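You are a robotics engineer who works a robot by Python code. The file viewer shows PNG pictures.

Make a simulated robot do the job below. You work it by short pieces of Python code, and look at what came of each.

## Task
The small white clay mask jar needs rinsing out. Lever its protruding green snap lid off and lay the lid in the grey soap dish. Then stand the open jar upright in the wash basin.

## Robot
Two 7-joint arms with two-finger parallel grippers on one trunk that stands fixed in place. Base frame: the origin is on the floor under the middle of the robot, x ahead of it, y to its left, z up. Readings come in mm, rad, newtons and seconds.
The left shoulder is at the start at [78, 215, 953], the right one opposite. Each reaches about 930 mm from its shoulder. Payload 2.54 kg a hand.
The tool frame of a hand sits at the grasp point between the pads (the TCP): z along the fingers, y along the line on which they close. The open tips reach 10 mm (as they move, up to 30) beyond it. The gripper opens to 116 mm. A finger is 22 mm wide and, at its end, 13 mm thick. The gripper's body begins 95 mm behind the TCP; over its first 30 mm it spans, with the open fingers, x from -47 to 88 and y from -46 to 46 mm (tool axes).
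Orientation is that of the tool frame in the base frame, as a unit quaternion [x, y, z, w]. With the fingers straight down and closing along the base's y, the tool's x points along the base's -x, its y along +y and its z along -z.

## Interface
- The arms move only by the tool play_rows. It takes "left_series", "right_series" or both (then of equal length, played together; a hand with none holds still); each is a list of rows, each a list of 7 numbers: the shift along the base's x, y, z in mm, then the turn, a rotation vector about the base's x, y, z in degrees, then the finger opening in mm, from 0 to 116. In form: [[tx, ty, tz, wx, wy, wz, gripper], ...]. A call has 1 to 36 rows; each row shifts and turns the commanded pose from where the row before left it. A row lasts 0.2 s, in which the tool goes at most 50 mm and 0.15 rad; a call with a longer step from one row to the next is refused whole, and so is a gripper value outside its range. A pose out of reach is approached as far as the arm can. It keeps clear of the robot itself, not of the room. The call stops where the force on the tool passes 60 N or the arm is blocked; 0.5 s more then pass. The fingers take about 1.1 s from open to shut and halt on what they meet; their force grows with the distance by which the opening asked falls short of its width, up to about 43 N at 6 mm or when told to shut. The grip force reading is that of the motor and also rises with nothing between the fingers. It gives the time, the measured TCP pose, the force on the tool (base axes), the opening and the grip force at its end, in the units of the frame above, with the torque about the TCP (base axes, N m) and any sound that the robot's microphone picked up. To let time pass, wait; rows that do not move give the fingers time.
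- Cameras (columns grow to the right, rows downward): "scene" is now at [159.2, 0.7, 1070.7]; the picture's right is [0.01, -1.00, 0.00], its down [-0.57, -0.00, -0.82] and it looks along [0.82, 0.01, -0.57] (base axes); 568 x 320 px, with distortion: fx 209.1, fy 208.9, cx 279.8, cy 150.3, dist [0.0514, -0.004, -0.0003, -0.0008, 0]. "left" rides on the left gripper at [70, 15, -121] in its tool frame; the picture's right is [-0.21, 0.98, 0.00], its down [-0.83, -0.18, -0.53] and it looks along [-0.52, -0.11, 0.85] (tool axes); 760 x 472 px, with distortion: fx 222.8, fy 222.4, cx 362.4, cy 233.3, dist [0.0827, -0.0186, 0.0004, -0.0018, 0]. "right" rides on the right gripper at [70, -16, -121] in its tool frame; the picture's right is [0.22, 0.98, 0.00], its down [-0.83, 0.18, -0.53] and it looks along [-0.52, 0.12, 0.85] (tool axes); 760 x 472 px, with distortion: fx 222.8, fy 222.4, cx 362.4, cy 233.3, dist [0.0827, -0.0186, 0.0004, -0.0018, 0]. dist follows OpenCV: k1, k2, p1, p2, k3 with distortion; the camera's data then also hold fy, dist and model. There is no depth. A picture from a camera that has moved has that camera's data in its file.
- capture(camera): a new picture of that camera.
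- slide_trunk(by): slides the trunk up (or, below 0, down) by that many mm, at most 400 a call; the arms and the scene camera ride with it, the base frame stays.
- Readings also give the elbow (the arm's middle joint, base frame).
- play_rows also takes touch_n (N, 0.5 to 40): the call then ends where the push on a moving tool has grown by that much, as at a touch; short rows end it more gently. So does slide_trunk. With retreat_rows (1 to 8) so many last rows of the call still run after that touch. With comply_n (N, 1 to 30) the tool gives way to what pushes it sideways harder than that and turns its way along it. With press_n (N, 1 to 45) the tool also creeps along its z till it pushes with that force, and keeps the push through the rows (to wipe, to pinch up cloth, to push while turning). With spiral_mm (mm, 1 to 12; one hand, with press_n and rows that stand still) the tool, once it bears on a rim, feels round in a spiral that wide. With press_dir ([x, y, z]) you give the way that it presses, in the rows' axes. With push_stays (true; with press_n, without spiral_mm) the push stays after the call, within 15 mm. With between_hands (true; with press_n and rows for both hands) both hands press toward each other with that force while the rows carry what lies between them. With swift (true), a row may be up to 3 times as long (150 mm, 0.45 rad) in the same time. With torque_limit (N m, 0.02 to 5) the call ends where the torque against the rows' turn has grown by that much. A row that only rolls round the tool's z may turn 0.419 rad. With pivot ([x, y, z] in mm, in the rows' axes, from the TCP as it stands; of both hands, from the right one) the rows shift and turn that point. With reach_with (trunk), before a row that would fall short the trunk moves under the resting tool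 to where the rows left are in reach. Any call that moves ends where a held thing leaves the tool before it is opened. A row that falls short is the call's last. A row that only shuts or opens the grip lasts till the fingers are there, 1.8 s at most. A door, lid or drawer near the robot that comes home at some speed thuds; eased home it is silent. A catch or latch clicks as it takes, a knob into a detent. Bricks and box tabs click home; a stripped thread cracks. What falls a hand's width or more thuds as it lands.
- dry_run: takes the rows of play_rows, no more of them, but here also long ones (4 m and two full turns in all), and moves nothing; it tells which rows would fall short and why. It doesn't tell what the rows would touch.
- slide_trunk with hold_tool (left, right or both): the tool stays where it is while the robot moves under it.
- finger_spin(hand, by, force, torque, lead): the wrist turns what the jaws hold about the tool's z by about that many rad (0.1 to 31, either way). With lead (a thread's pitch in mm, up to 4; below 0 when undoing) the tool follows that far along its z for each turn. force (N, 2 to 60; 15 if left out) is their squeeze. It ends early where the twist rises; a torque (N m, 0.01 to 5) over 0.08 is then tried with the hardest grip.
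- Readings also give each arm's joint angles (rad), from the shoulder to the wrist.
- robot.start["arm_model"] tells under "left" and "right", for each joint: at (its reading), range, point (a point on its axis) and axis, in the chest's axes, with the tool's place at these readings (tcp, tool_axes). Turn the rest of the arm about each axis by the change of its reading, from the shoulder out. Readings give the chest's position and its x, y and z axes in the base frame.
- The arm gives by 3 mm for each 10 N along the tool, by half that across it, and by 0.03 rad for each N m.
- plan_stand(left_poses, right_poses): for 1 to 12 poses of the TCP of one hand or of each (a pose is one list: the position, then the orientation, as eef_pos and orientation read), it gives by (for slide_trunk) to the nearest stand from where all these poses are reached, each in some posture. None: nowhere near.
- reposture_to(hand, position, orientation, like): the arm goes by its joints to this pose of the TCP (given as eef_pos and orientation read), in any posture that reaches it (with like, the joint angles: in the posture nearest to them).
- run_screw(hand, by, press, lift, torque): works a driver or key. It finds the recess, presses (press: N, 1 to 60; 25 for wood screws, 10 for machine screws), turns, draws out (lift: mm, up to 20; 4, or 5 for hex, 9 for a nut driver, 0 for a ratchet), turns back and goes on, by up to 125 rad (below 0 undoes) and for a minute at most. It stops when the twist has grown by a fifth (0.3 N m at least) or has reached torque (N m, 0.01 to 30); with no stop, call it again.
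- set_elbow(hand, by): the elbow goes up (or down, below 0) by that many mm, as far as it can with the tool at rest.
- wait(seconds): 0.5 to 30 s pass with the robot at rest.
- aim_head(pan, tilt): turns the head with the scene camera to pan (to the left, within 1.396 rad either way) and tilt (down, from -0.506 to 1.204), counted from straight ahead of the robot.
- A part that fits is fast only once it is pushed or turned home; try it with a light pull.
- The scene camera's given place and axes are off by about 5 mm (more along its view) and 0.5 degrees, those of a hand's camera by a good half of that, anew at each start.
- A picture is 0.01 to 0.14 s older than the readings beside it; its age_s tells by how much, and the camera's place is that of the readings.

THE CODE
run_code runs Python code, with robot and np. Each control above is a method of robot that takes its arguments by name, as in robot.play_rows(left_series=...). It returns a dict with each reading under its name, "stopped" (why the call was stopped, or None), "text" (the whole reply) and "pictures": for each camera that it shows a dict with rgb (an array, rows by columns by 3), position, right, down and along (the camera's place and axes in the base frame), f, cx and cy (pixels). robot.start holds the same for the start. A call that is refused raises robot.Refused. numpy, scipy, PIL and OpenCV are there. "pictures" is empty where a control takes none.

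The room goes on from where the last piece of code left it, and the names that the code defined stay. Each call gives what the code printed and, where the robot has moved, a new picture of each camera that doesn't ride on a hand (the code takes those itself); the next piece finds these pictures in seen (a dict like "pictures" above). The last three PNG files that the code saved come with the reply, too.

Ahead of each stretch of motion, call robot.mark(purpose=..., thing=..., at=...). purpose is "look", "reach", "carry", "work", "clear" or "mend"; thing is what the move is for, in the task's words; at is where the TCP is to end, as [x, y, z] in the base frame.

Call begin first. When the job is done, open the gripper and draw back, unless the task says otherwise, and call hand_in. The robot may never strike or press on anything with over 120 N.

Request:
begin()

```text
The code runs in /workdir/runs/start0.
time: 0.0
left_eef_pos: [383.8, 135.7, 1107.0]
left_orientation: [-0.001, 1.0, -0.001, 0.0]
left_force: [1.6, -0.8, 0.0]
left_ft_torque: [0.0, 0.0, -0.02]
left_opening: 115.8
left_gripper_force: 0.0
left_joint angles: [2.484, 0.646, -1.583, 1.635, 2.391, -2.011, 1.18]
left_elbow: [257.0, 410.0, 1184.9]
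right_eef_pos: [416.6, -243.2, 1069.7]
right_orientation: [0.001, 1.0, 0.0, 0.0]
right_force: [-0.4, -0.3, 0.5]
right_ft_torque: [0.01, -0.02, 0.01]
right_opening: 116.3
right_gripper_force: 0.0
right_joint angles: [-0.229, 2.409, 0.806, 1.688, -0.684, 1.799, -2.463]
right_elbow: [152.9, -436.5, 1212.6]
trunk travel left (down, up): [-190.0, 99.0]
chest position: [48.0, -0.3, 952.8]
chest axes: [[1.0, -0.0004, 0.0], [0.0004, 1.0, 0.0], [0.0, 0.0, 1.0]]
head pan, tilt: [0.009, 0.604]
at 0 s; pictures: scene
```

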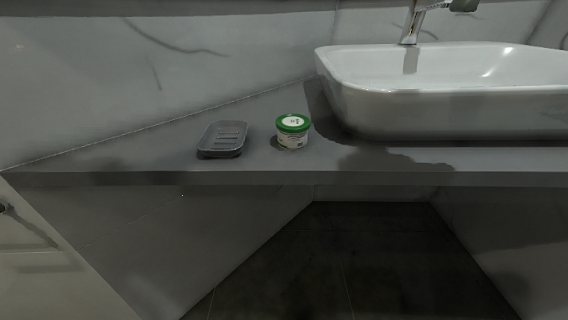

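```python
from PIL import Image
import cv2, json
print(robot.start.keys())
print(robot.start['arm_model'])
def save(p,name,scale=1,crop=None):
    im=Image.fromarray(p['rgb'])
    if crop: im=im.crop(crop)
    if scale!=1: im=im.resize((int(im.width*scale),int(im.height*scale)),Image.LANCZOS)
    im.save(name)
P={}
for c in ['scene','left','right']:
    r=robot.capture(camera=c)
    P[c]=r['pictures'][c]
    print({k:v for k,v in P[c].items() if k!='rgb'})
save(P['scene'],'s.png',3)
save(P['left'],'l.png',2)
save(P['right'],'r.png',2)
```

```text
dict_keys(['stopped', 'text', 'time', 'left_eef_pos', 'left_orientation', 'left_force', 'left_ft_torque', 'left_opening', 'left_gripper_force', 'left_joint angles', 'left_elbow', 'right_eef_pos', 'right_orientation', 'right_force', 'right_ft_torque', 'right_opening', 'right_gripper_force', 'right_joint angles', 'right_elbow', 'trunk travel left (down, up)', 'chest position', 'chest axes', 'head pan, tilt', 'pictures', 'arm_model'])
{'left': {'at': [2.48395, 0.6456, -1.58389, 1.63572, 2.39058, -2.0101, 1.17914], 'range': [[-1.15192, 2.96706], [-0.40143, 2.56563], [-2.56563, 2.56563], [0.03491, 2.51327], [-2.86234, 2.86234], [-2.00713, 2.00713], [-3.00197, 3.00197]], 'point': [[30.0, 150.6, 0.0], [30.0, 215.0, 0.0], [81.3, 278.2, 66.4], [208.4, 409.6, 230.6], [256.3, 329.7, 290.2], [336.2, 136.4, 388.8], [336.2, 136.3, 333.8]], 'axis': [[0.0, -1.0, 0.0], [-0.7915, 0.0, 0.6112], [-0.4882, -0.6017, -0.6322], [0.7866, 0.0104, -0.6173], [-0.3456, 0.8359, -0.4263], [-0.9242, -0.382, 0.0002], [-0.0003, 0.0012, 1.0]], 'slides': [False, False, False, False, False, False, False], 'tcp': [336.2, 136.1, 153.8], 'tool_axes': [[-1.0, -0.0002, -0.0003], [-0.0002, 1.0, -0.0012], [0.0003, -0.0012, -1.0]]}, 'right': {'at': [-0.22846, 2.40768, 0.80617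, 1.68826, -0.68347, 1.79961, -2.46318], 'range': [[-1.15192, 2.96706], [-0.40143, 2.56563], [-2.56563, 2.56563], [0.03491, 2.51327], [-2.86234, 2.86234], [-2.00713, 2.00713], [-3.00197, 3.00197]], 'point': [[30.0, -150.6, 0.0], [30.0, -215.0, 0.0], [47.7, -285.3, 75.9], [104.5, -438.7, 259.4], [192.2, -384.3, 299.2], [367.7, -243.1, 351.8], [367.7, -243.1, 296.8]], 'axis': [[0.0, -1.0, 0.0], [-0.974, 0.0, 0.2264], [0.1681, -0.6698, 0.7233], [-0.5979, 0.5141, 0.615], [0.7587, 0.6106, 0.2271], [-0.627, 0.779, 0.0001], [0.0002, 0.0003, -1.0]], 'slides': [False, False, False, False, False, False, False], 'tcp': [367.7, -243.1, 116.8], 'tool_axes': [[-1.0, 0.0008, -0.0002], [0.0008, 1.0, 0.0003], [0.0002, 0.0003, -1.0]]}}
{'position': array([1.5920e+02, 7.0000e-01, 1.0707e+03]), 'right': array([ 0.0081, -1.    ,  0.    ]), 'down': array([-0.5672, -0.0046, -0.8235]), 'along': array([ 0.8235,  0.0067, -0.5673]), 'f': 209.1, 'cx': 279.8, 'cy': 150.3, 'fy': 208.9, 'dist': array([ 0.0514, -0.004 , -0.0003, -0.0008,  0.    ]), 'model': 'radial', 'age_s': 0.031}
{'position': array([ 313.6,  152.2, 1227.8]), 'right': array([ 2.136e-01,  9.770e-01, -3.000e-04]), 'down': array([ 0.8259, -0.1804,  0.5344]), 'along': array([ 0.5219, -0.1143, -0.8453]), 'f': 222.8, 'cx': 362.4, 'cy': 233.3, 'fy': 222.4, 'dist': array([ 0.0827, -0.0186,  0.0004, -0.0018,  0.    ]), 'model': 'radial', 'age_s': 0.044}
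{'position': array([ 345.4, -257.3, 1190.6]), 'right': array([-0.2128,  0.9771,  0.0013]), 'down': array([0.8264, 0.1793, 0.5337]), 'along': array([ 0.5212,  0.1147, -0.8457]), 'f': 222.8, 'cx': 362.4, 'cy': 233.3, 'fy': 222.4, 'dist': array([ 0.0827, -0.0186,  0.0004, -0.0018,  0.    ]), 'model': 'radial', 'age_s': 0.046}
at 0 s; pictures: s.png, l.png, r.png
```

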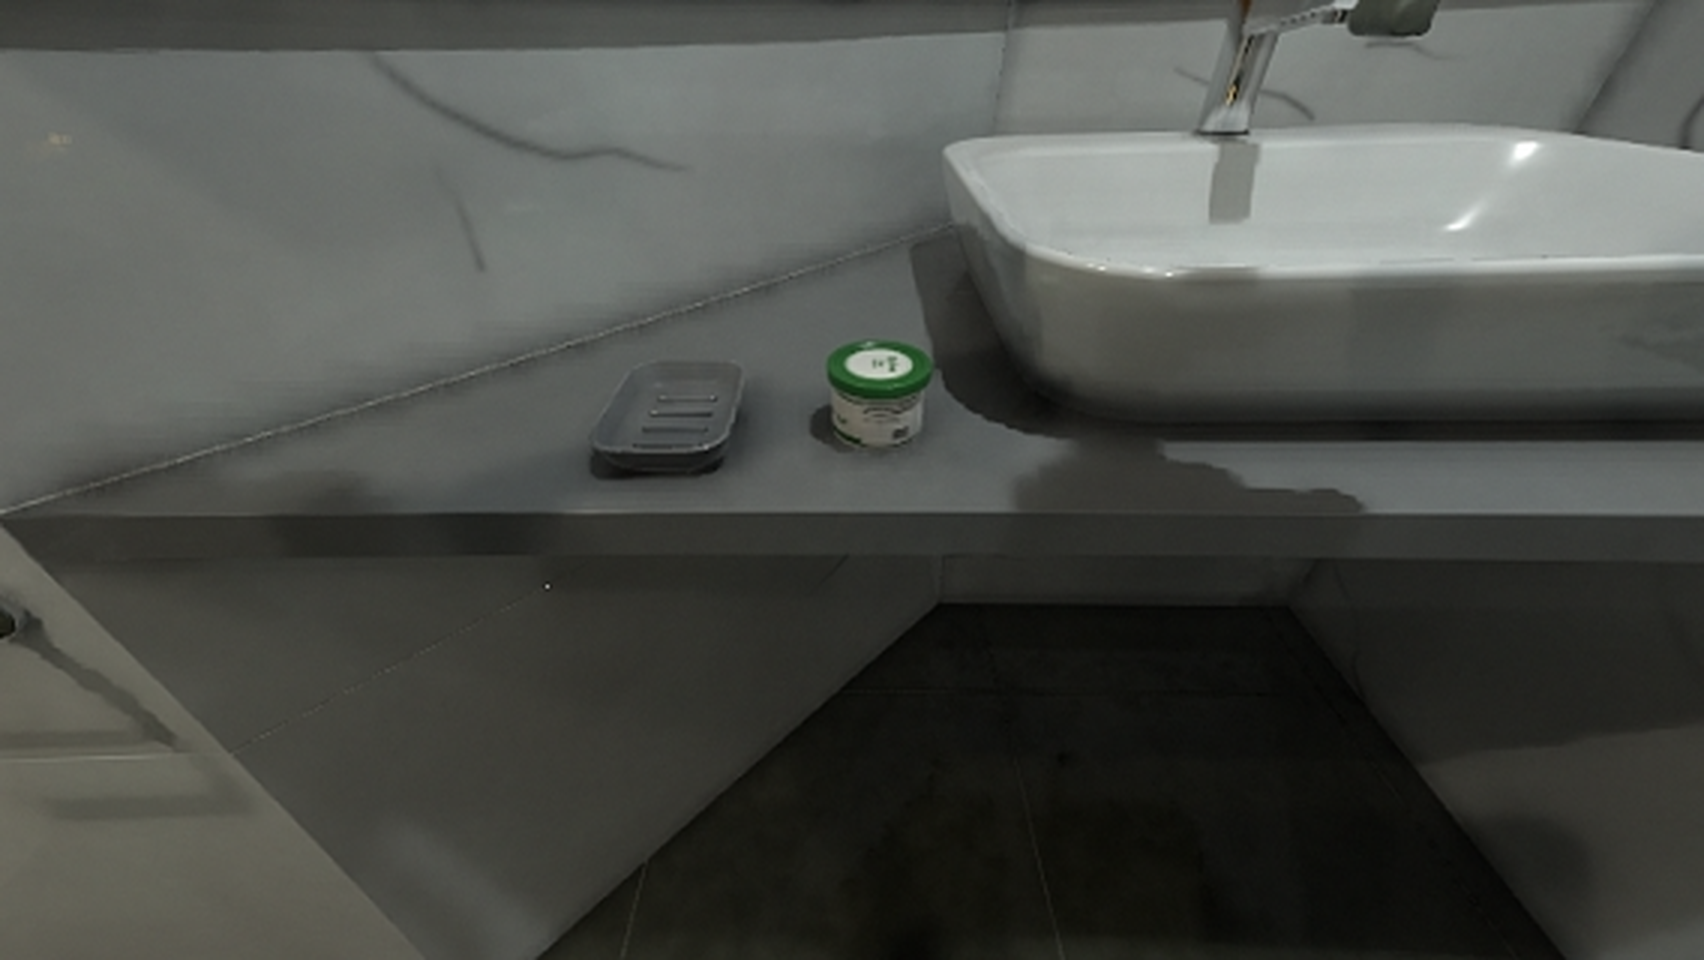

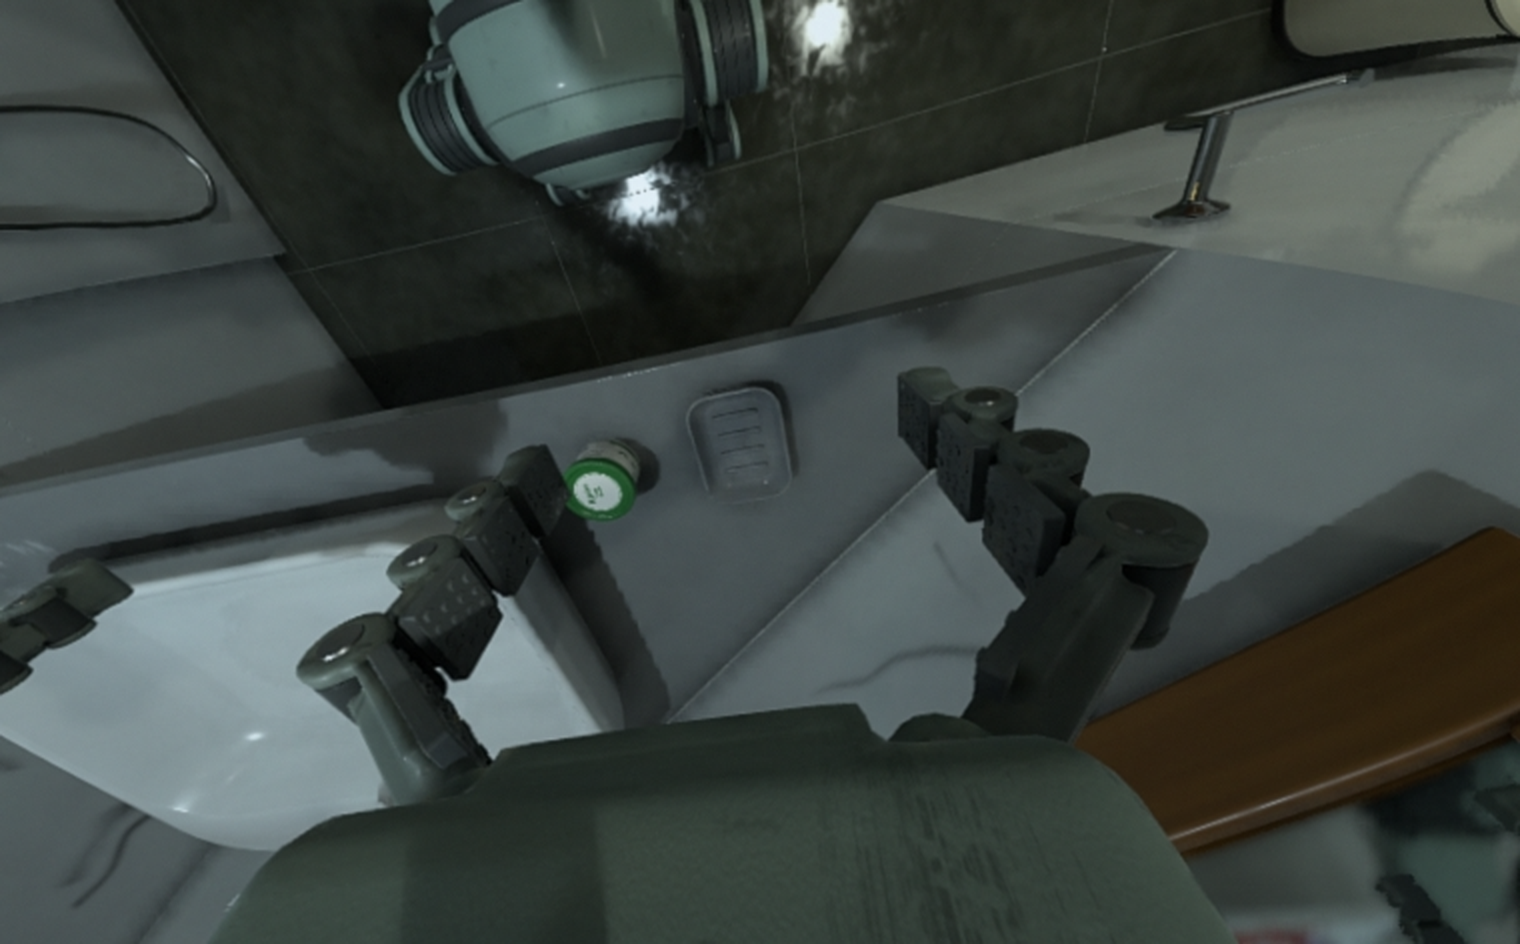

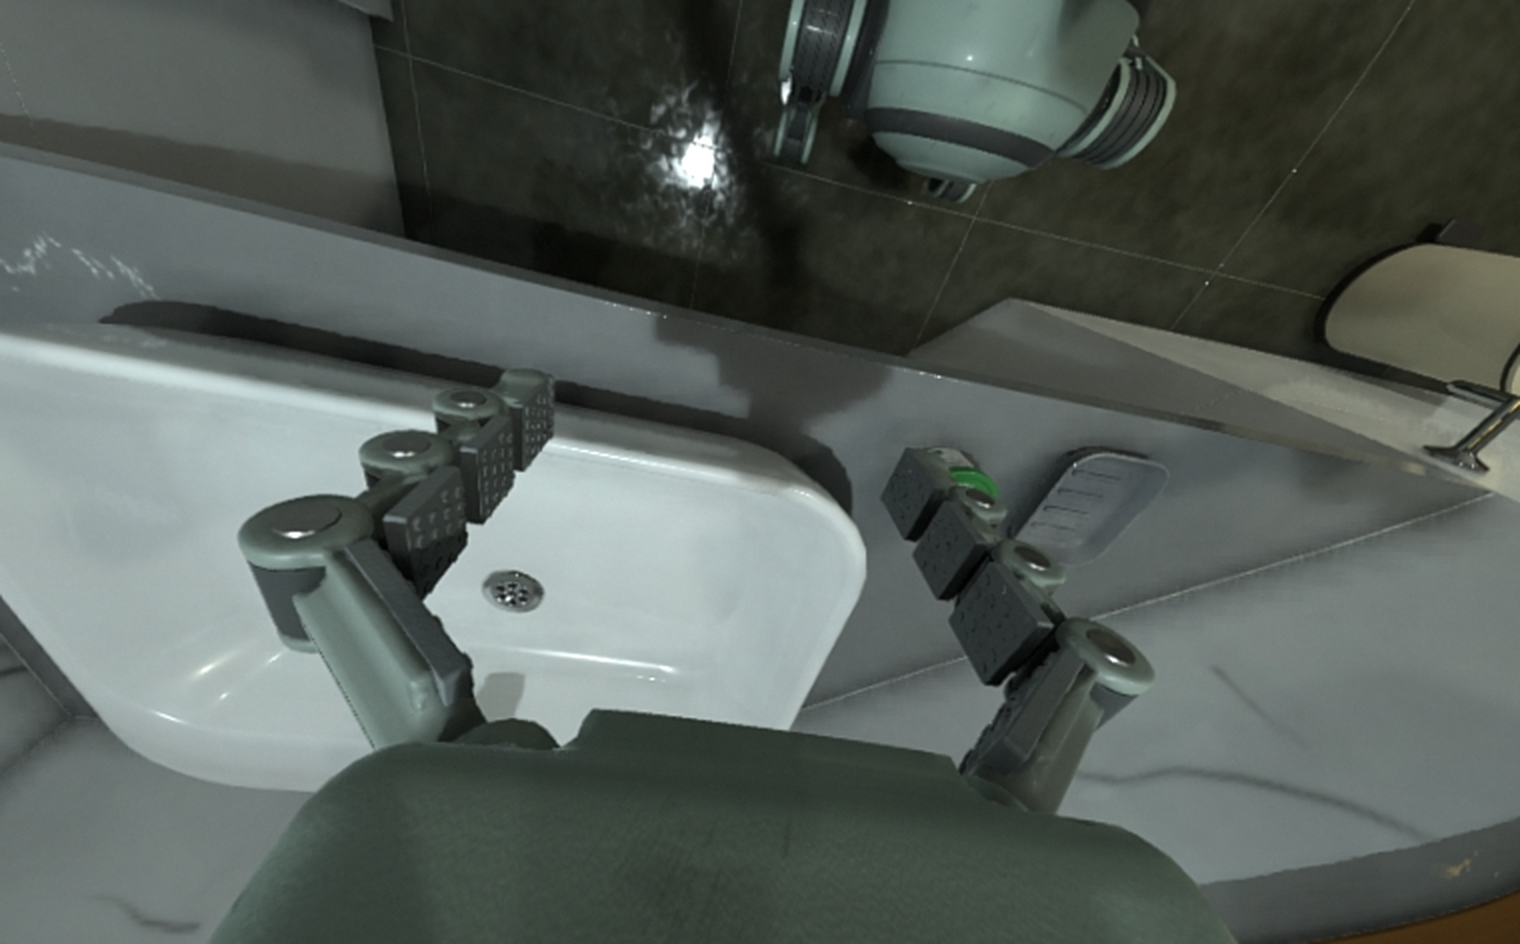

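```python
from scipy.spatial.transform import Rotation as Rot
def Kd(p):
    return np.array([[p['f'],0,p['cx']],[0,p.get('fy',p['f']),p['cy']],[0,0,1.]]), np.array(p['dist'],float)
def camR(p):
    M=np.array([p['right'],p['down'],p['along']],float).T
    U,S,Vt=np.linalg.svd(M); return U@Vt
def ray(p,u,v):
    K,d=Kd(p)
    x=cv2.undistortPointsIter(np.array([[[u,v]]],float),K,d,None,None,(3,100,1e-9))[0,0]
    r=camR(p)@np.array([x[0],x[1],1]); return np.array(p['position'],float), r/np.linalg.norm(r)
def proj(p,X):
    K,d=Kd(p); X=np.atleast_2d(np.array(X,float))
    Xc=(X-p['position'])@camR(p)
    return cv2.projectPoints(Xc,np.zeros(3),np.zeros(3),K,d)[0][:,0]
def onz(p,u,v,z):
    o,r=ray(p,u,v); return o+r*(z-o[2])/r[2]
def tri(*obs):
    A=np.zeros((3,3));b=np.zeros(3);rs=[]
    for p,u,v in obs:
        o,r=ray(p,u,v);M=np.eye(3)-np.outer(r,r);A+=M;b+=M@o;rs.append((o,M))
    X=np.linalg.solve(A,b)
    return X,[round(float(np.linalg.norm(M@(X-o))),1) for o,M in rs]
def zoom(p,name,box,s=10,grid=10,pts=None,gain=1):
    im=Image.fromarray(np.clip(p['rgb']*float(gain),0,255).astype(np.uint8)).crop(box); im=im.resize((im.width*s,im.height*s),Image.BICUBIC)
    a=np.array(im)
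    if grid:
      for x in range((box[0]//grid+1)*grid,box[2],grid):
        X=int((x-box[0]+.5)*s); cv2.line(a,(X,0),(X,8),(255,255,0),1); cv2.putText(a,str(x),(X-12,22),0,.4,(255,255,0),1)
      for y in range((box[1]//grid+1)*grid,box[3],grid):
        Y=int((y-box[1]+.5)*s); cv2.line(a,(0,Y),(8,Y),(255,255,0),1); cv2.putText(a,str(y),(10,Y+4),0,.4,(255,255,0),1)
    if pts is not None:
        for q in pts:
            cv2.circle(a,(int((q[0]-box[0]+.5)*s),int((q[1]-box[1]+.5)*s)),1,(255,0,0),-1)
    Image.fromarray(a).save(name)
zoom(P['scene'],'s.png',(185,100,325,175),10,gain=1.4)
zoom(P['left'],'l.png',(270,180,410,275),10,gain=1.4)
zoom(P['right'],'r.png',(450,205,600,300),10,gain=1.4)
```

```text
at 0 s; pictures: s.png, l.png, r.png
```

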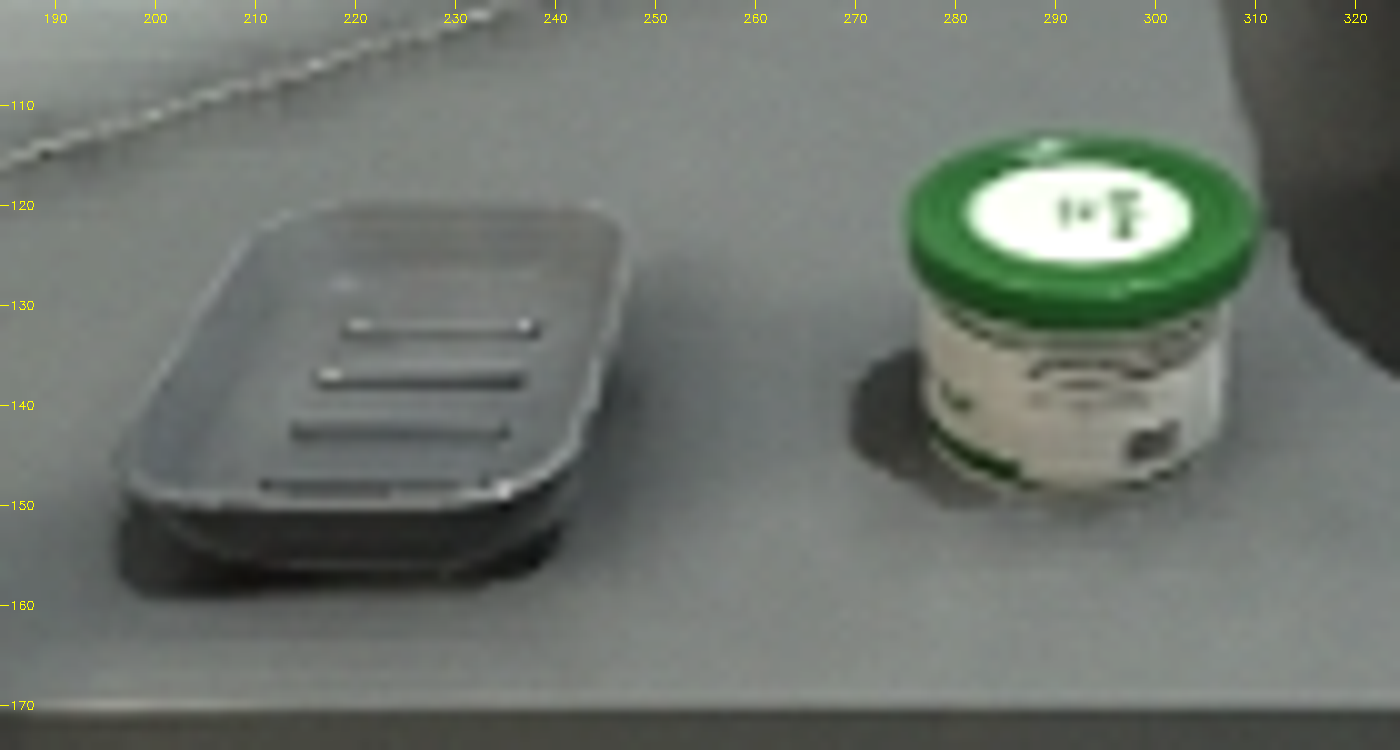

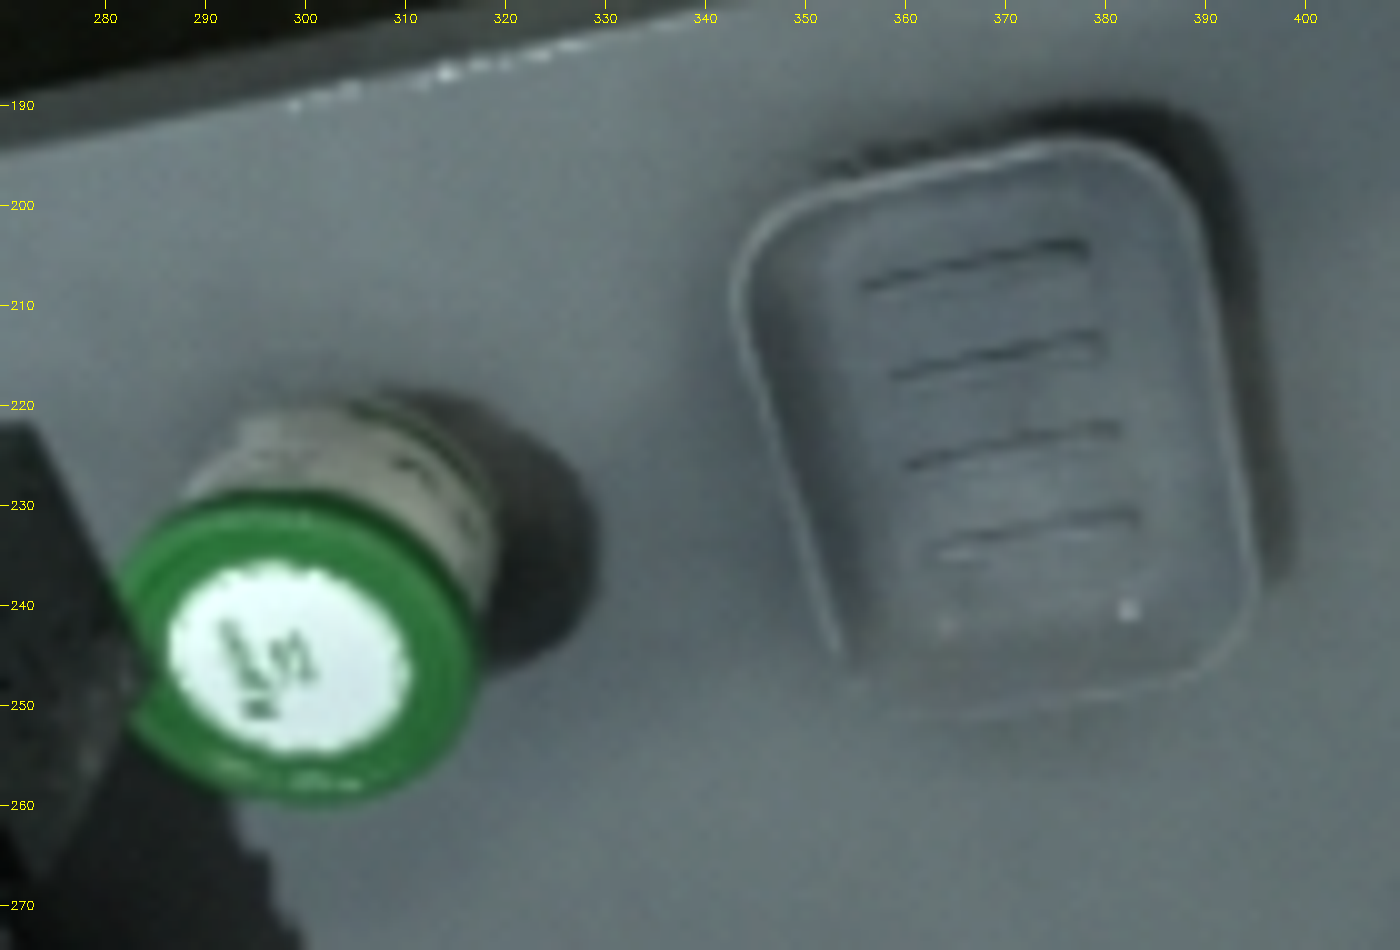

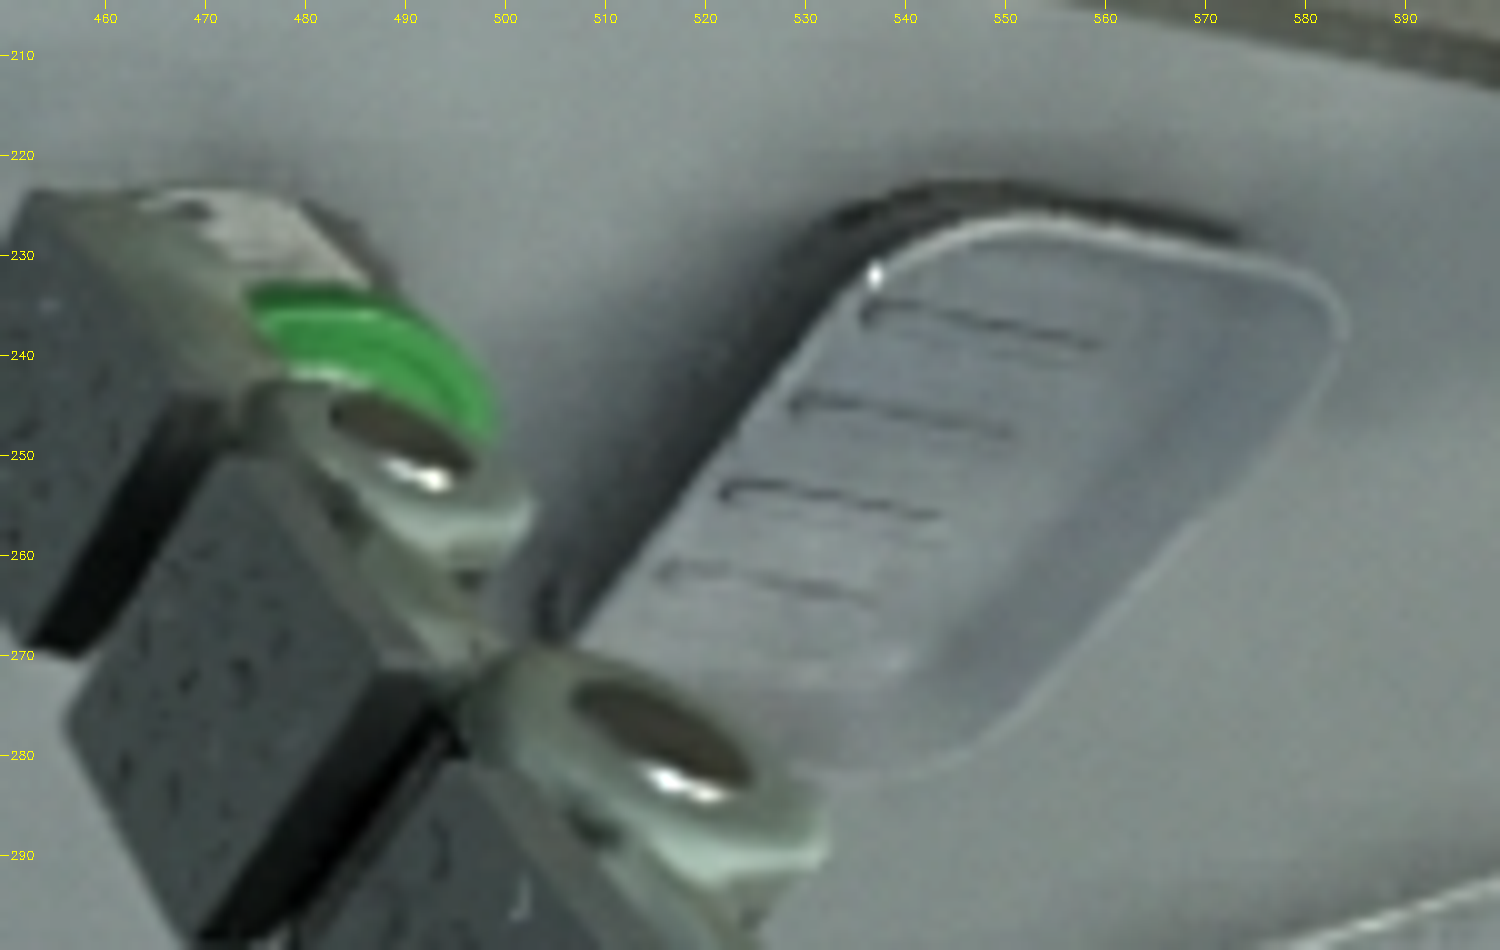

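```python
S,L,R=P['scene'],P['left'],P['right']
print('lid',tri((S,292.5,120.8),(L,298.4,245.2)))
print('rib far R',tri((S,238.3,132.6),(L,362.5,234.2),(R,515.5,262)))
print('rib far L',tri((S,218.7,132.6),(L,383.3,231),(R,537.5,264.6)))
print('rib 2 R',tri((S,235.5,142.6),(L,358.5,217.2),(R,528.5,245.2)))
print('rib 2 L',tri((S,213.5,142.6),(L,379.6,213),(R,551,248)))
print('rib 1 L',tri((S,210.5,148),(L,378.3,204),(R,560,239)))
print('corner', tri((S,0,171.5),(L,588,125)))
for z in (830,840,850):
    print(z,[onz(S,u,170.3,z).round() for u in (200,300)],[onz(L,u,v,z).round() for u,v in [(299,190),(326.5,184)]],[onz(R,u,v,z).round() for u,v in [(333,156.5),(460,186.5)]])
```

```text
lid (array([526.38621418, -18.92697488, 885.81724971]), [2.5, 2.5])
rib far R (array([560.04665501,  97.19219125, 839.71119956]), [2.3, 4.4, 2.5])
rib far L (array([558.71376124, 140.39083727, 840.39170282]), [2.8, 3.0, 0.5])
rib 2 R (array([519.25319687,  97.17798151, 839.48805137]), [3.4, 4.7, 2.2])
rib 2 L (array([517.50561683, 140.24653219, 840.0312205 ]), [2.6, 3.5, 1.0])
rib 1 L (array([496.68509604, 140.89940863, 841.1314485 ]), [3.0, 3.1, 0.3])
corner (array([444.66611869, 479.75254804, 826.2395073 ]), [4.4, 4.4])
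830 [array([445., 144., 830.]), array([446., -33., 830.])] [array([441.,   3., 830.]), array([440.,  57., 830.])] [array([ 439., -283.,  830.]), array([443., -69., 830.])]
840 [array([433., 138., 840.]), array([434., -32., 840.])] [array([437.,   7., 840.]), array([437.,  59., 840.])] [array([ 436., -282.,  840.]), array([440., -74., 840.])]
850 [array([421., 132., 850.]), array([422., -30., 850.])] [array([434.,  11., 850.]), array([434.,  62., 850.])] [array([ 434., -282.,  850.]), array([437., -79., 850.])]
at 0 s; pictures: none, as the robot has not moved
```

```python
def circ(c,r,z,n=90):
    t=np.linspace(0,2*np.pi,n,endpoint=False)
    return np.c_[c[0]+r*np.cos(t),c[1]+r*np.sin(t),np.full(n,z)]
for p,uv in ((S,(292.5,120.8)),(L,(298.4,245.2))):
    print(onz(p,*uv,885.8))
cS=onz(S,292.5,120.8,885.8); cL=onz(L,298.4,245.2,885.8)
def jarpts(c): return np.vstack([circ(c,34.5,885),circ(c,34.5,876),circ(c,30.5,835)])
zoom(S,'s.png',(260,100,325,160),16,gain=1.4,pts=proj(S,jarpts(cS)))
zoom(L,'l.png',(270,210,335,270),16,gain=1.4,pts=proj(L,jarpts(cL)))
zoom(S,'r.png',(300,0,568,170),6,gain=1.2)
for z in (852,857,862):
  print(z,'dish L',[onz(L,u,v,z).round() for u,v in [(364,196.5),(347,223),(392.5,222),(374,250)]])
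  print('dish S',[onz(S,u,v,z).round() for u,v in [(218,149.8),(245,135),(202,135),(230,120)]])
  print('dish R',[onz(R,u,v,z).round() for u,v in [(566,228.8),(521,251),(567,260),(533,282)]])
```

```text
[529.72128981 -21.16525366 885.8       ]
[524.99154289 -16.1876113  885.8       ]
852 dish L [array([469., 121., 852.]), array([516.,  77., 852.]), array([533., 164., 852.]), array([591., 116., 852.])]
dish S [array([477., 117., 852.]), array([532.,  75., 852.]), array([531., 163., 852.]), array([600., 120., 852.])]
dish R [array([472., 124., 852.]), array([530.,  81., 852.]), array([531., 171., 852.]), array([594., 146., 852.])]
857 dish L [array([467., 121., 857.]), array([513.,  78., 857.]), array([530., 164., 857.]), array([588., 117., 857.])]
dish S [array([470., 114., 857.]), array([523.,  74., 857.]), array([522., 159., 857.]), array([590., 117., 857.])]
dish R [array([470., 119., 857.]), array([527.,  76., 857.]), array([528., 165., 857.]), array([591., 140., 857.])]
862 dish L [array([465., 122., 862.]), array([511.,  79., 862.]), array([527., 163., 862.]), array([584., 117., 862.])]
dish S [array([463., 112., 862.]), array([515.,  72., 862.]), array([514., 155., 862.]), array([580., 114., 862.])]
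dish R [array([468., 113., 862.]), array([524.,  71., 862.]), array([525., 158., 862.]), array([587., 134., 862.])]
at 0 s; pictures: s.png, l.png, r.png
```

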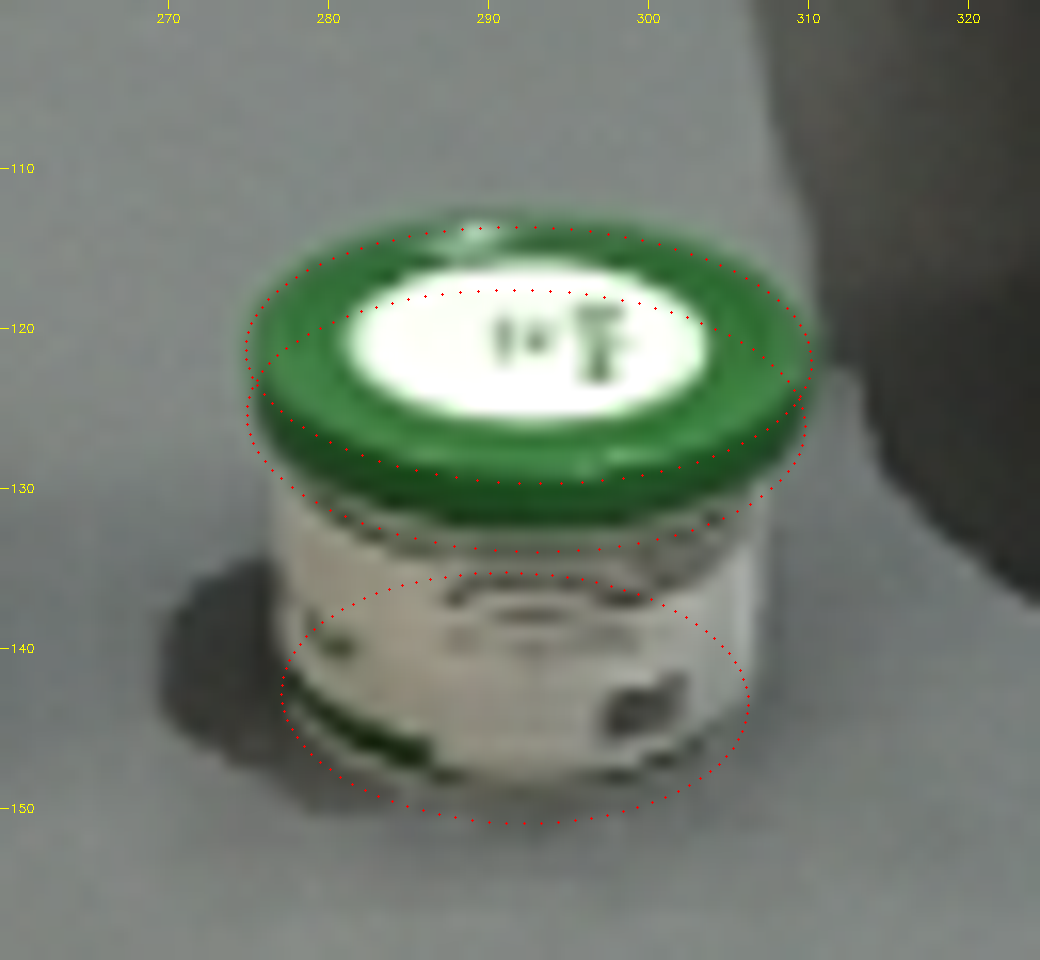

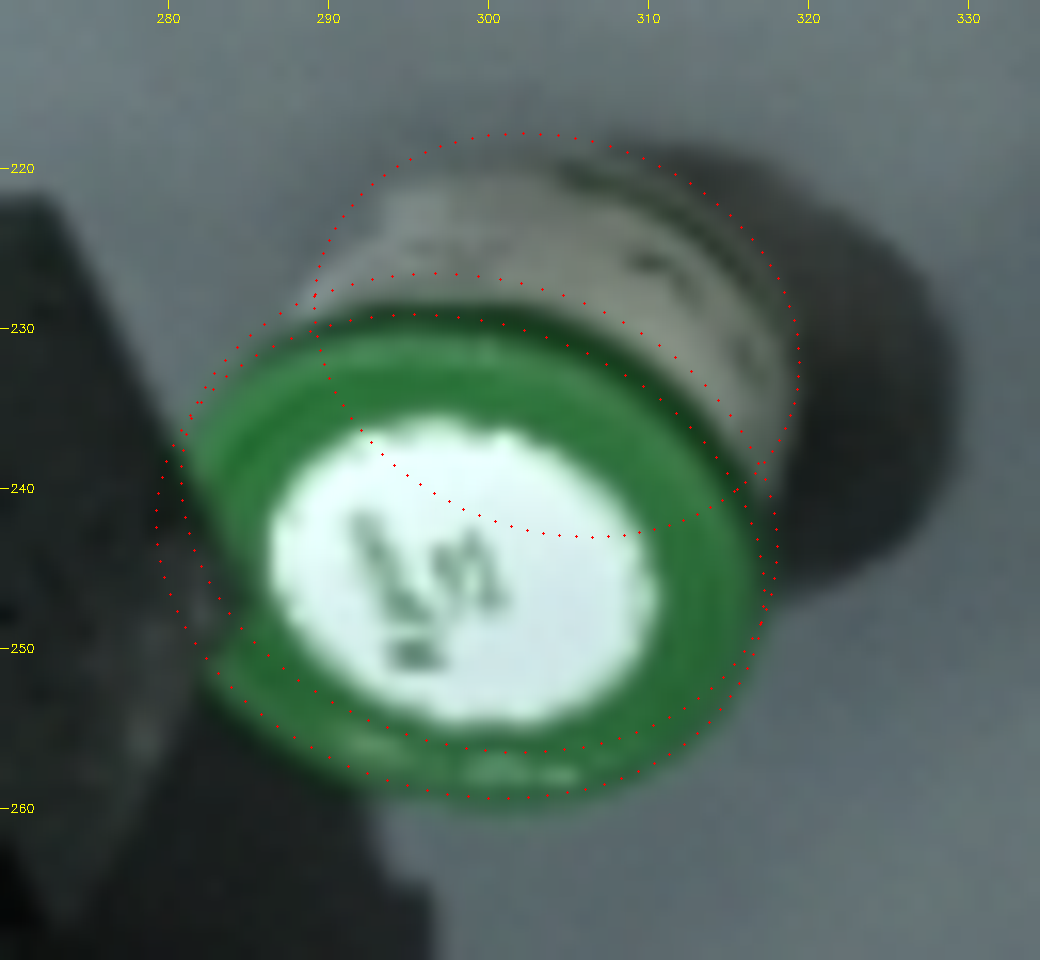

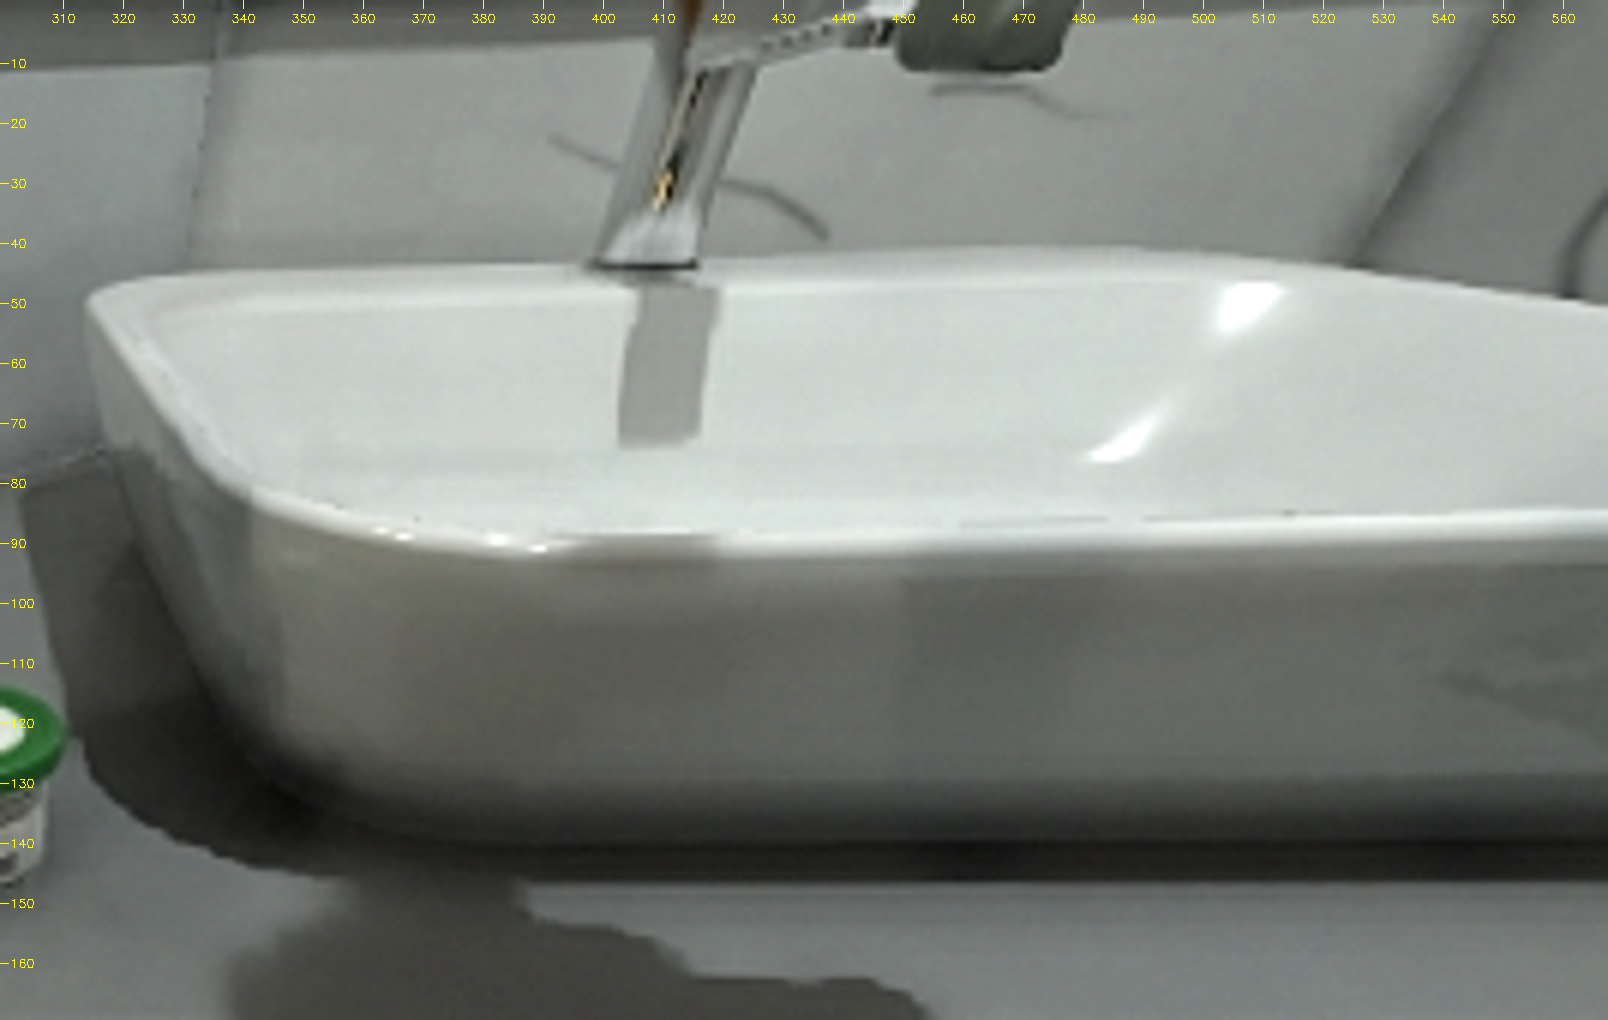

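```python
st=robot.start
def pose(r,h): return np.array(r[h+'_eef_pos'],float), Rot.from_quat(r[h+'_orientation'])
def intool(p,pos,rot):
    q=dict(p); Ri=rot.inv()
    q['position']=Ri.apply(p['position']-pos)
    for k in ('right','down','along'): q[k]=Ri.apply(p[k])
    return q
Lt=intool(L,*pose(st,'left')); Rt=intool(R,*pose(st,'right'))
print(Lt['position'],Rt['position'])
zoom(L,'l.png',(130,170,620,420),3,grid=20,gain=1.8)
zoom(R,'r.png',(110,170,600,420),3,grid=20,gain=1.8)
for z in (940,950,960,970):
    print(z,'front rim S',[onz(S,u,v,z).round() for u,v in [(400,90),(480,88),(560,86.5)]],'R',[onz(R,u,v,z).round() for u,v in [(20,174),(150,200),(330,229)]],'L',[onz(L,u,v,z).round() for u,v in [(80,291),(180,275)]])
    print('  left rim S',[onz(S,u,v,z).round() for u,v in [(316,53),(325,65),(335,78)]],'R',[onz(R,u,v,z).round() for u,v in [(431,298),(415,328),(397,362)]])
```

```text
[  70.16710127   16.3987342  -120.83289873] [  71.17165763  -14.24237166 -120.9       ]
940 front rim S [array([ 546., -217.,  940.]), array([ 550., -358.,  940.]), array([ 550., -487.,  940.])] R [array([ 504., -589.,  940.]), array([ 507., -472.,  940.]), array([ 502., -266.,  940.])] L [array([ 502., -368.,  940.]), array([ 507., -197.,  940.])]
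  left rim S [array([ 913., -112.,  940.]), array([ 747., -114.,  940.]), array([ 627., -116.,  940.])] R [array([597., -89., 940.]), array([675., -89., 940.]), array([785., -90., 940.])]
950 front rim S [array([ 516., -200.,  950.]), array([ 520., -330.,  950.]), array([ 520., -450.,  950.])] R [array([ 497., -576.,  950.]), array([ 501., -463.,  950.]), array([ 496., -266.,  950.])] L [array([ 496., -350.,  950.]), array([ 500., -184.,  950.])]
  left rim S [array([ 855., -103.,  950.]), array([ 702., -105.,  950.]), array([ 591., -107.,  950.])] R [array([587., -96., 950.]), array([662., -96., 950.]), array([767., -96., 950.])]
960 front rim S [array([ 487., -184.,  960.]), array([ 490., -303.,  960.]), array([ 490., -413.,  960.])] R [array([ 491., -563.,  960.]), array([ 494., -455.,  960.]), array([ 490., -266.,  960.])] L [array([ 489., -332.,  960.]), array([ 493., -172.,  960.])]
  left rim S [array([797., -95., 960.]), array([657., -96., 960.]), array([556., -98., 960.])] R [array([ 577., -103.,  960.]), array([ 648., -103.,  960.]), array([ 750., -103.,  960.])]
970 front rim S [array([ 457., -167.,  970.]), array([ 460., -276.,  970.]), array([ 460., -375.,  970.])] R [array([ 485., -550.,  970.]), array([ 488., -446.,  970.]), array([ 484., -265.,  970.])] L [array([ 482., -314.,  970.]), array([ 487., -160.,  970.])]
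  left rim S [array([740., -86., 970.]), array([612., -88., 970.]), array([520., -89., 970.])] R [array([ 567., -110.,  970.]), array([ 635., -109.,  970.]), array([ 732., -110.,  970.])]
at 0 s; pictures: l.png, r.png
```

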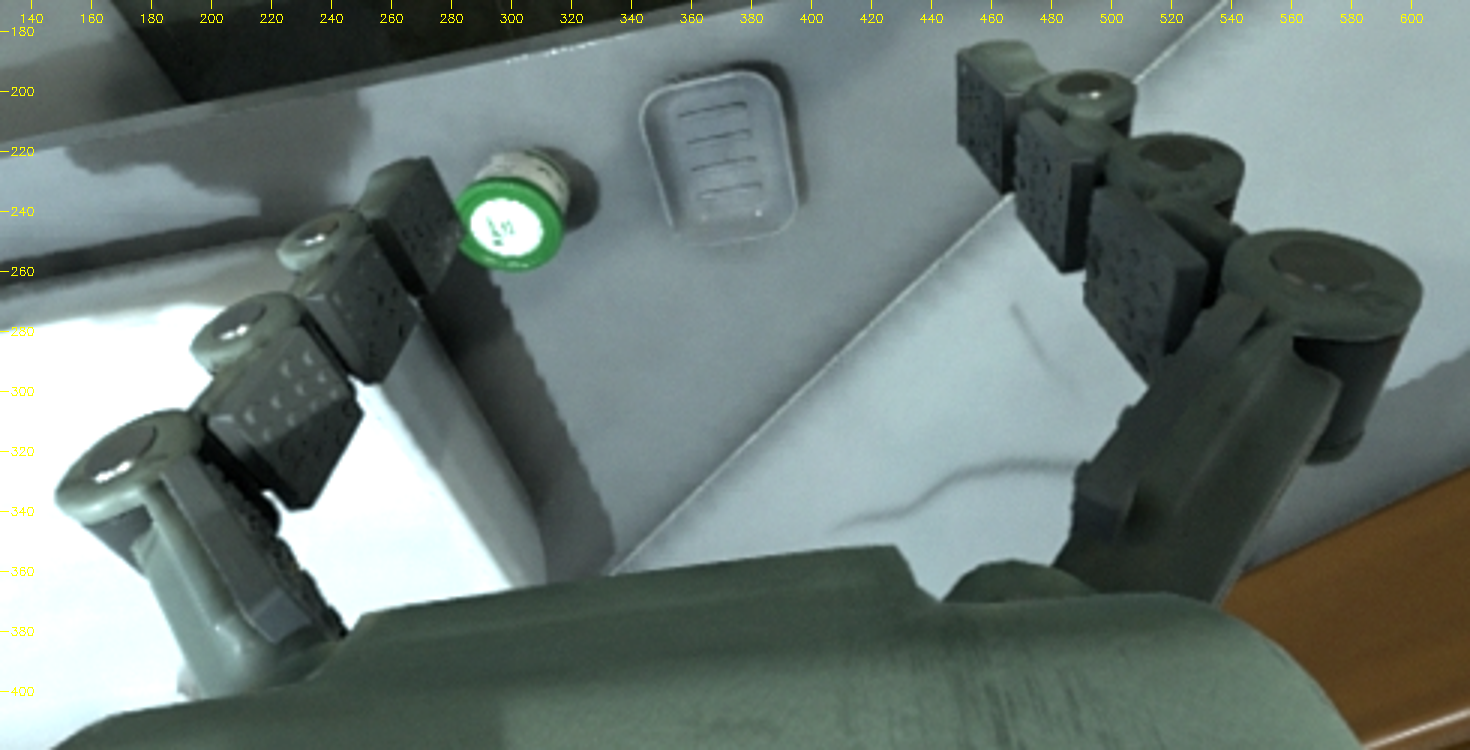

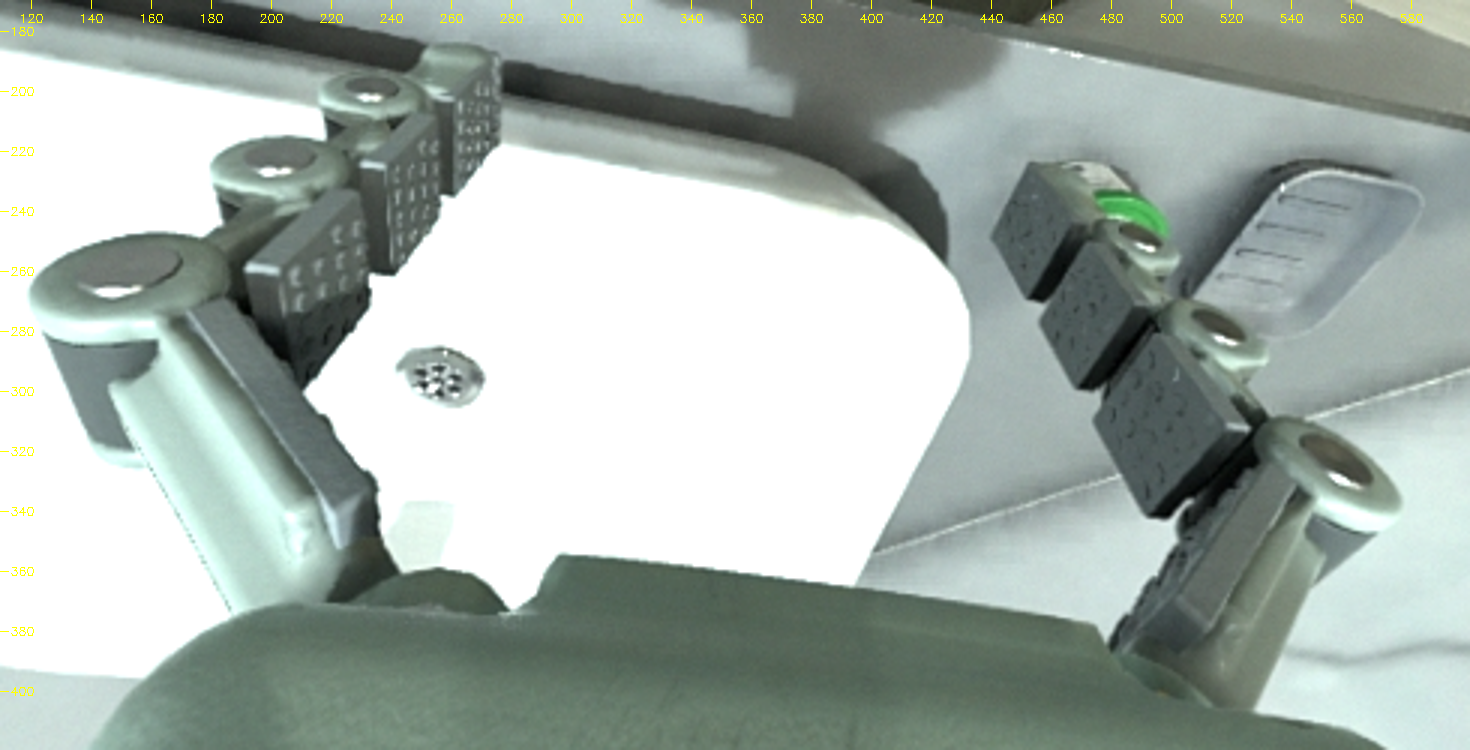

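```python
np.set_printoptions(suppress=True,precision=1,linewidth=150)
for n,a,b in [('-y tip near',(273,222),(276,187)),('-y tip far',(285.5,248),(276.3,217)),('-y pad1 back far',(273,268),(261,234)),
  ('-y pad2 back far',(256.5,297),(241,260)),('-y pad3 back near',(206,310),(203,258)),
  ('-y j3',(234,247.5),(233.5,199)),('-y j2',(209,277.5),(203,221.5)),('-y j1',(170,321),(152.5,259.5)),
  ('+y tip near',(448.7,186),(453,223.5)),('+y tip far',(448.7,216.5),(440,249)),('+y j3',(490.5,198),(489.5,249)),('+y j2',(521.5,221),(515.5,279)),('+y j1',(570.5,258.5),(554.5,323)),
  ('body',(251,374),(296,354.5)),('body2',(428,351.5),(475,378))]:
    print(n,tri((Lt,*a),(Rt,*b)))
print('wall',[onz(S,u,v,834) for u,v in [(0,171.5),(200,111),(316,75)]],[onz(L,u,v,834) for u,v in [(588,125),(450,251),(334,361)]])
for z in (840,850,860): print('drain',onz(R,256.5,295.5,z))
print('tap base',onz(S,407,43.5,958), 'back inner rim',onz(S,380,49,958))
for y in(-340,-360,-380):
    o,r=ray(S,447,5); print('spout',o+r*(y-o[1])/r[1])
print('floor back edge',[onz(R,u,v,858) for u,v in [(270,328),(335,334),(110,335)]])
```

```text
-y tip near (array([ 15.8, -51.5,   0.2]), [0.4, 0.4])
-y tip far (array([ -2.4, -50.5,  -2.2]), [0.7, 0.7])
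-y pad1 back far (array([ -2.7, -52.2, -21.1]), [0.5, 0.5])
-y pad2 back far (array([ -2.2, -52.4, -42.9]), [0.4, 0.4])
-y pad3 back near (array([ 16.5, -52.8, -64.6]), [0.5, 0.5])
-y j3 (array([ 18.5, -60.9, -27.3]), [0.3, 0.3])
-y j2 (array([ 17.4, -62.4, -46.8]), [0.5, 0.5])
-y j1 (array([ 16.5, -64. , -67.5]), [0.1, 0.1])
+y tip near (array([18.1, 52.4, -5.3]), [0.0, 0.0])
+y tip far (array([-0.6, 52.1, -5.7]), [0.1, 0.1])
+y j3 (array([ 19.2,  62.3, -29.1]), [0.0, 0.0])
+y j2 (array([ 19. ,  63.1, -49.6]), [0.1, 0.1])
+y j1 (array([ 19.2,  63.2, -70.7]), [0.1, 0.1])
body (array([ 25.1, -17.4, -95.3]), [0.1, 0.1])
body2 (array([ 26.4,  19.5, -96.3]), [0.0, 0.0])
wall [array([437.7, 460. , 834. ]), array([688.8, 221.1, 834. ]), array([1050.9, -141.2,  834. ])] [array([439.1, 476.8, 834. ]), array([642. , 275.5, 834. ]), array([1003.8,  -90. ,  834. ])]
drain [ 768.5 -402.1  840. ]
drain [ 756.4 -397.9  850. ]
drain [ 744.3 -393.8  860. ]
tap base [ 950.5 -414.8  958. ] back inner rim [ 859.4 -293.4  958. ]
spout [ 704.  -340.  1061.3]
spout [ 736.  -360.  1060.8]
spout [ 768.  -380.  1060.2]
floor back edge [array([ 850.6, -366.3,  858. ]), array([ 845.4, -215.4,  858. ]), array([ 931.1, -703.2,  858. ])]
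at 0 s; pictures: none, as the robot has not moved
```

```python
def stretch(p,name,box,lo,hi,s=3):
    g=cv2.GaussianBlur(p['rgb'].astype(np.float32).mean(2),(0,0),1.0)
    g=np.clip((g-lo)/(hi-lo),0,1)*255
    q=dict(p); q['rgb']=np.dstack([g]*3).astype(np.uint8)
    zoom(q,name,box,s,grid=20)
print(R['rgb'][280,330],R['rgb'][350,330],R['rgb'][240,330])
stretch(R,'r.png',(0,150,450,410),150,205)
stretch(L,'l.png',(0,230,330,440),120,190,4)
```

```text
[187 203 201] [170 184 182] [181 197 196]
at 0 s; pictures: r.png, l.png
```

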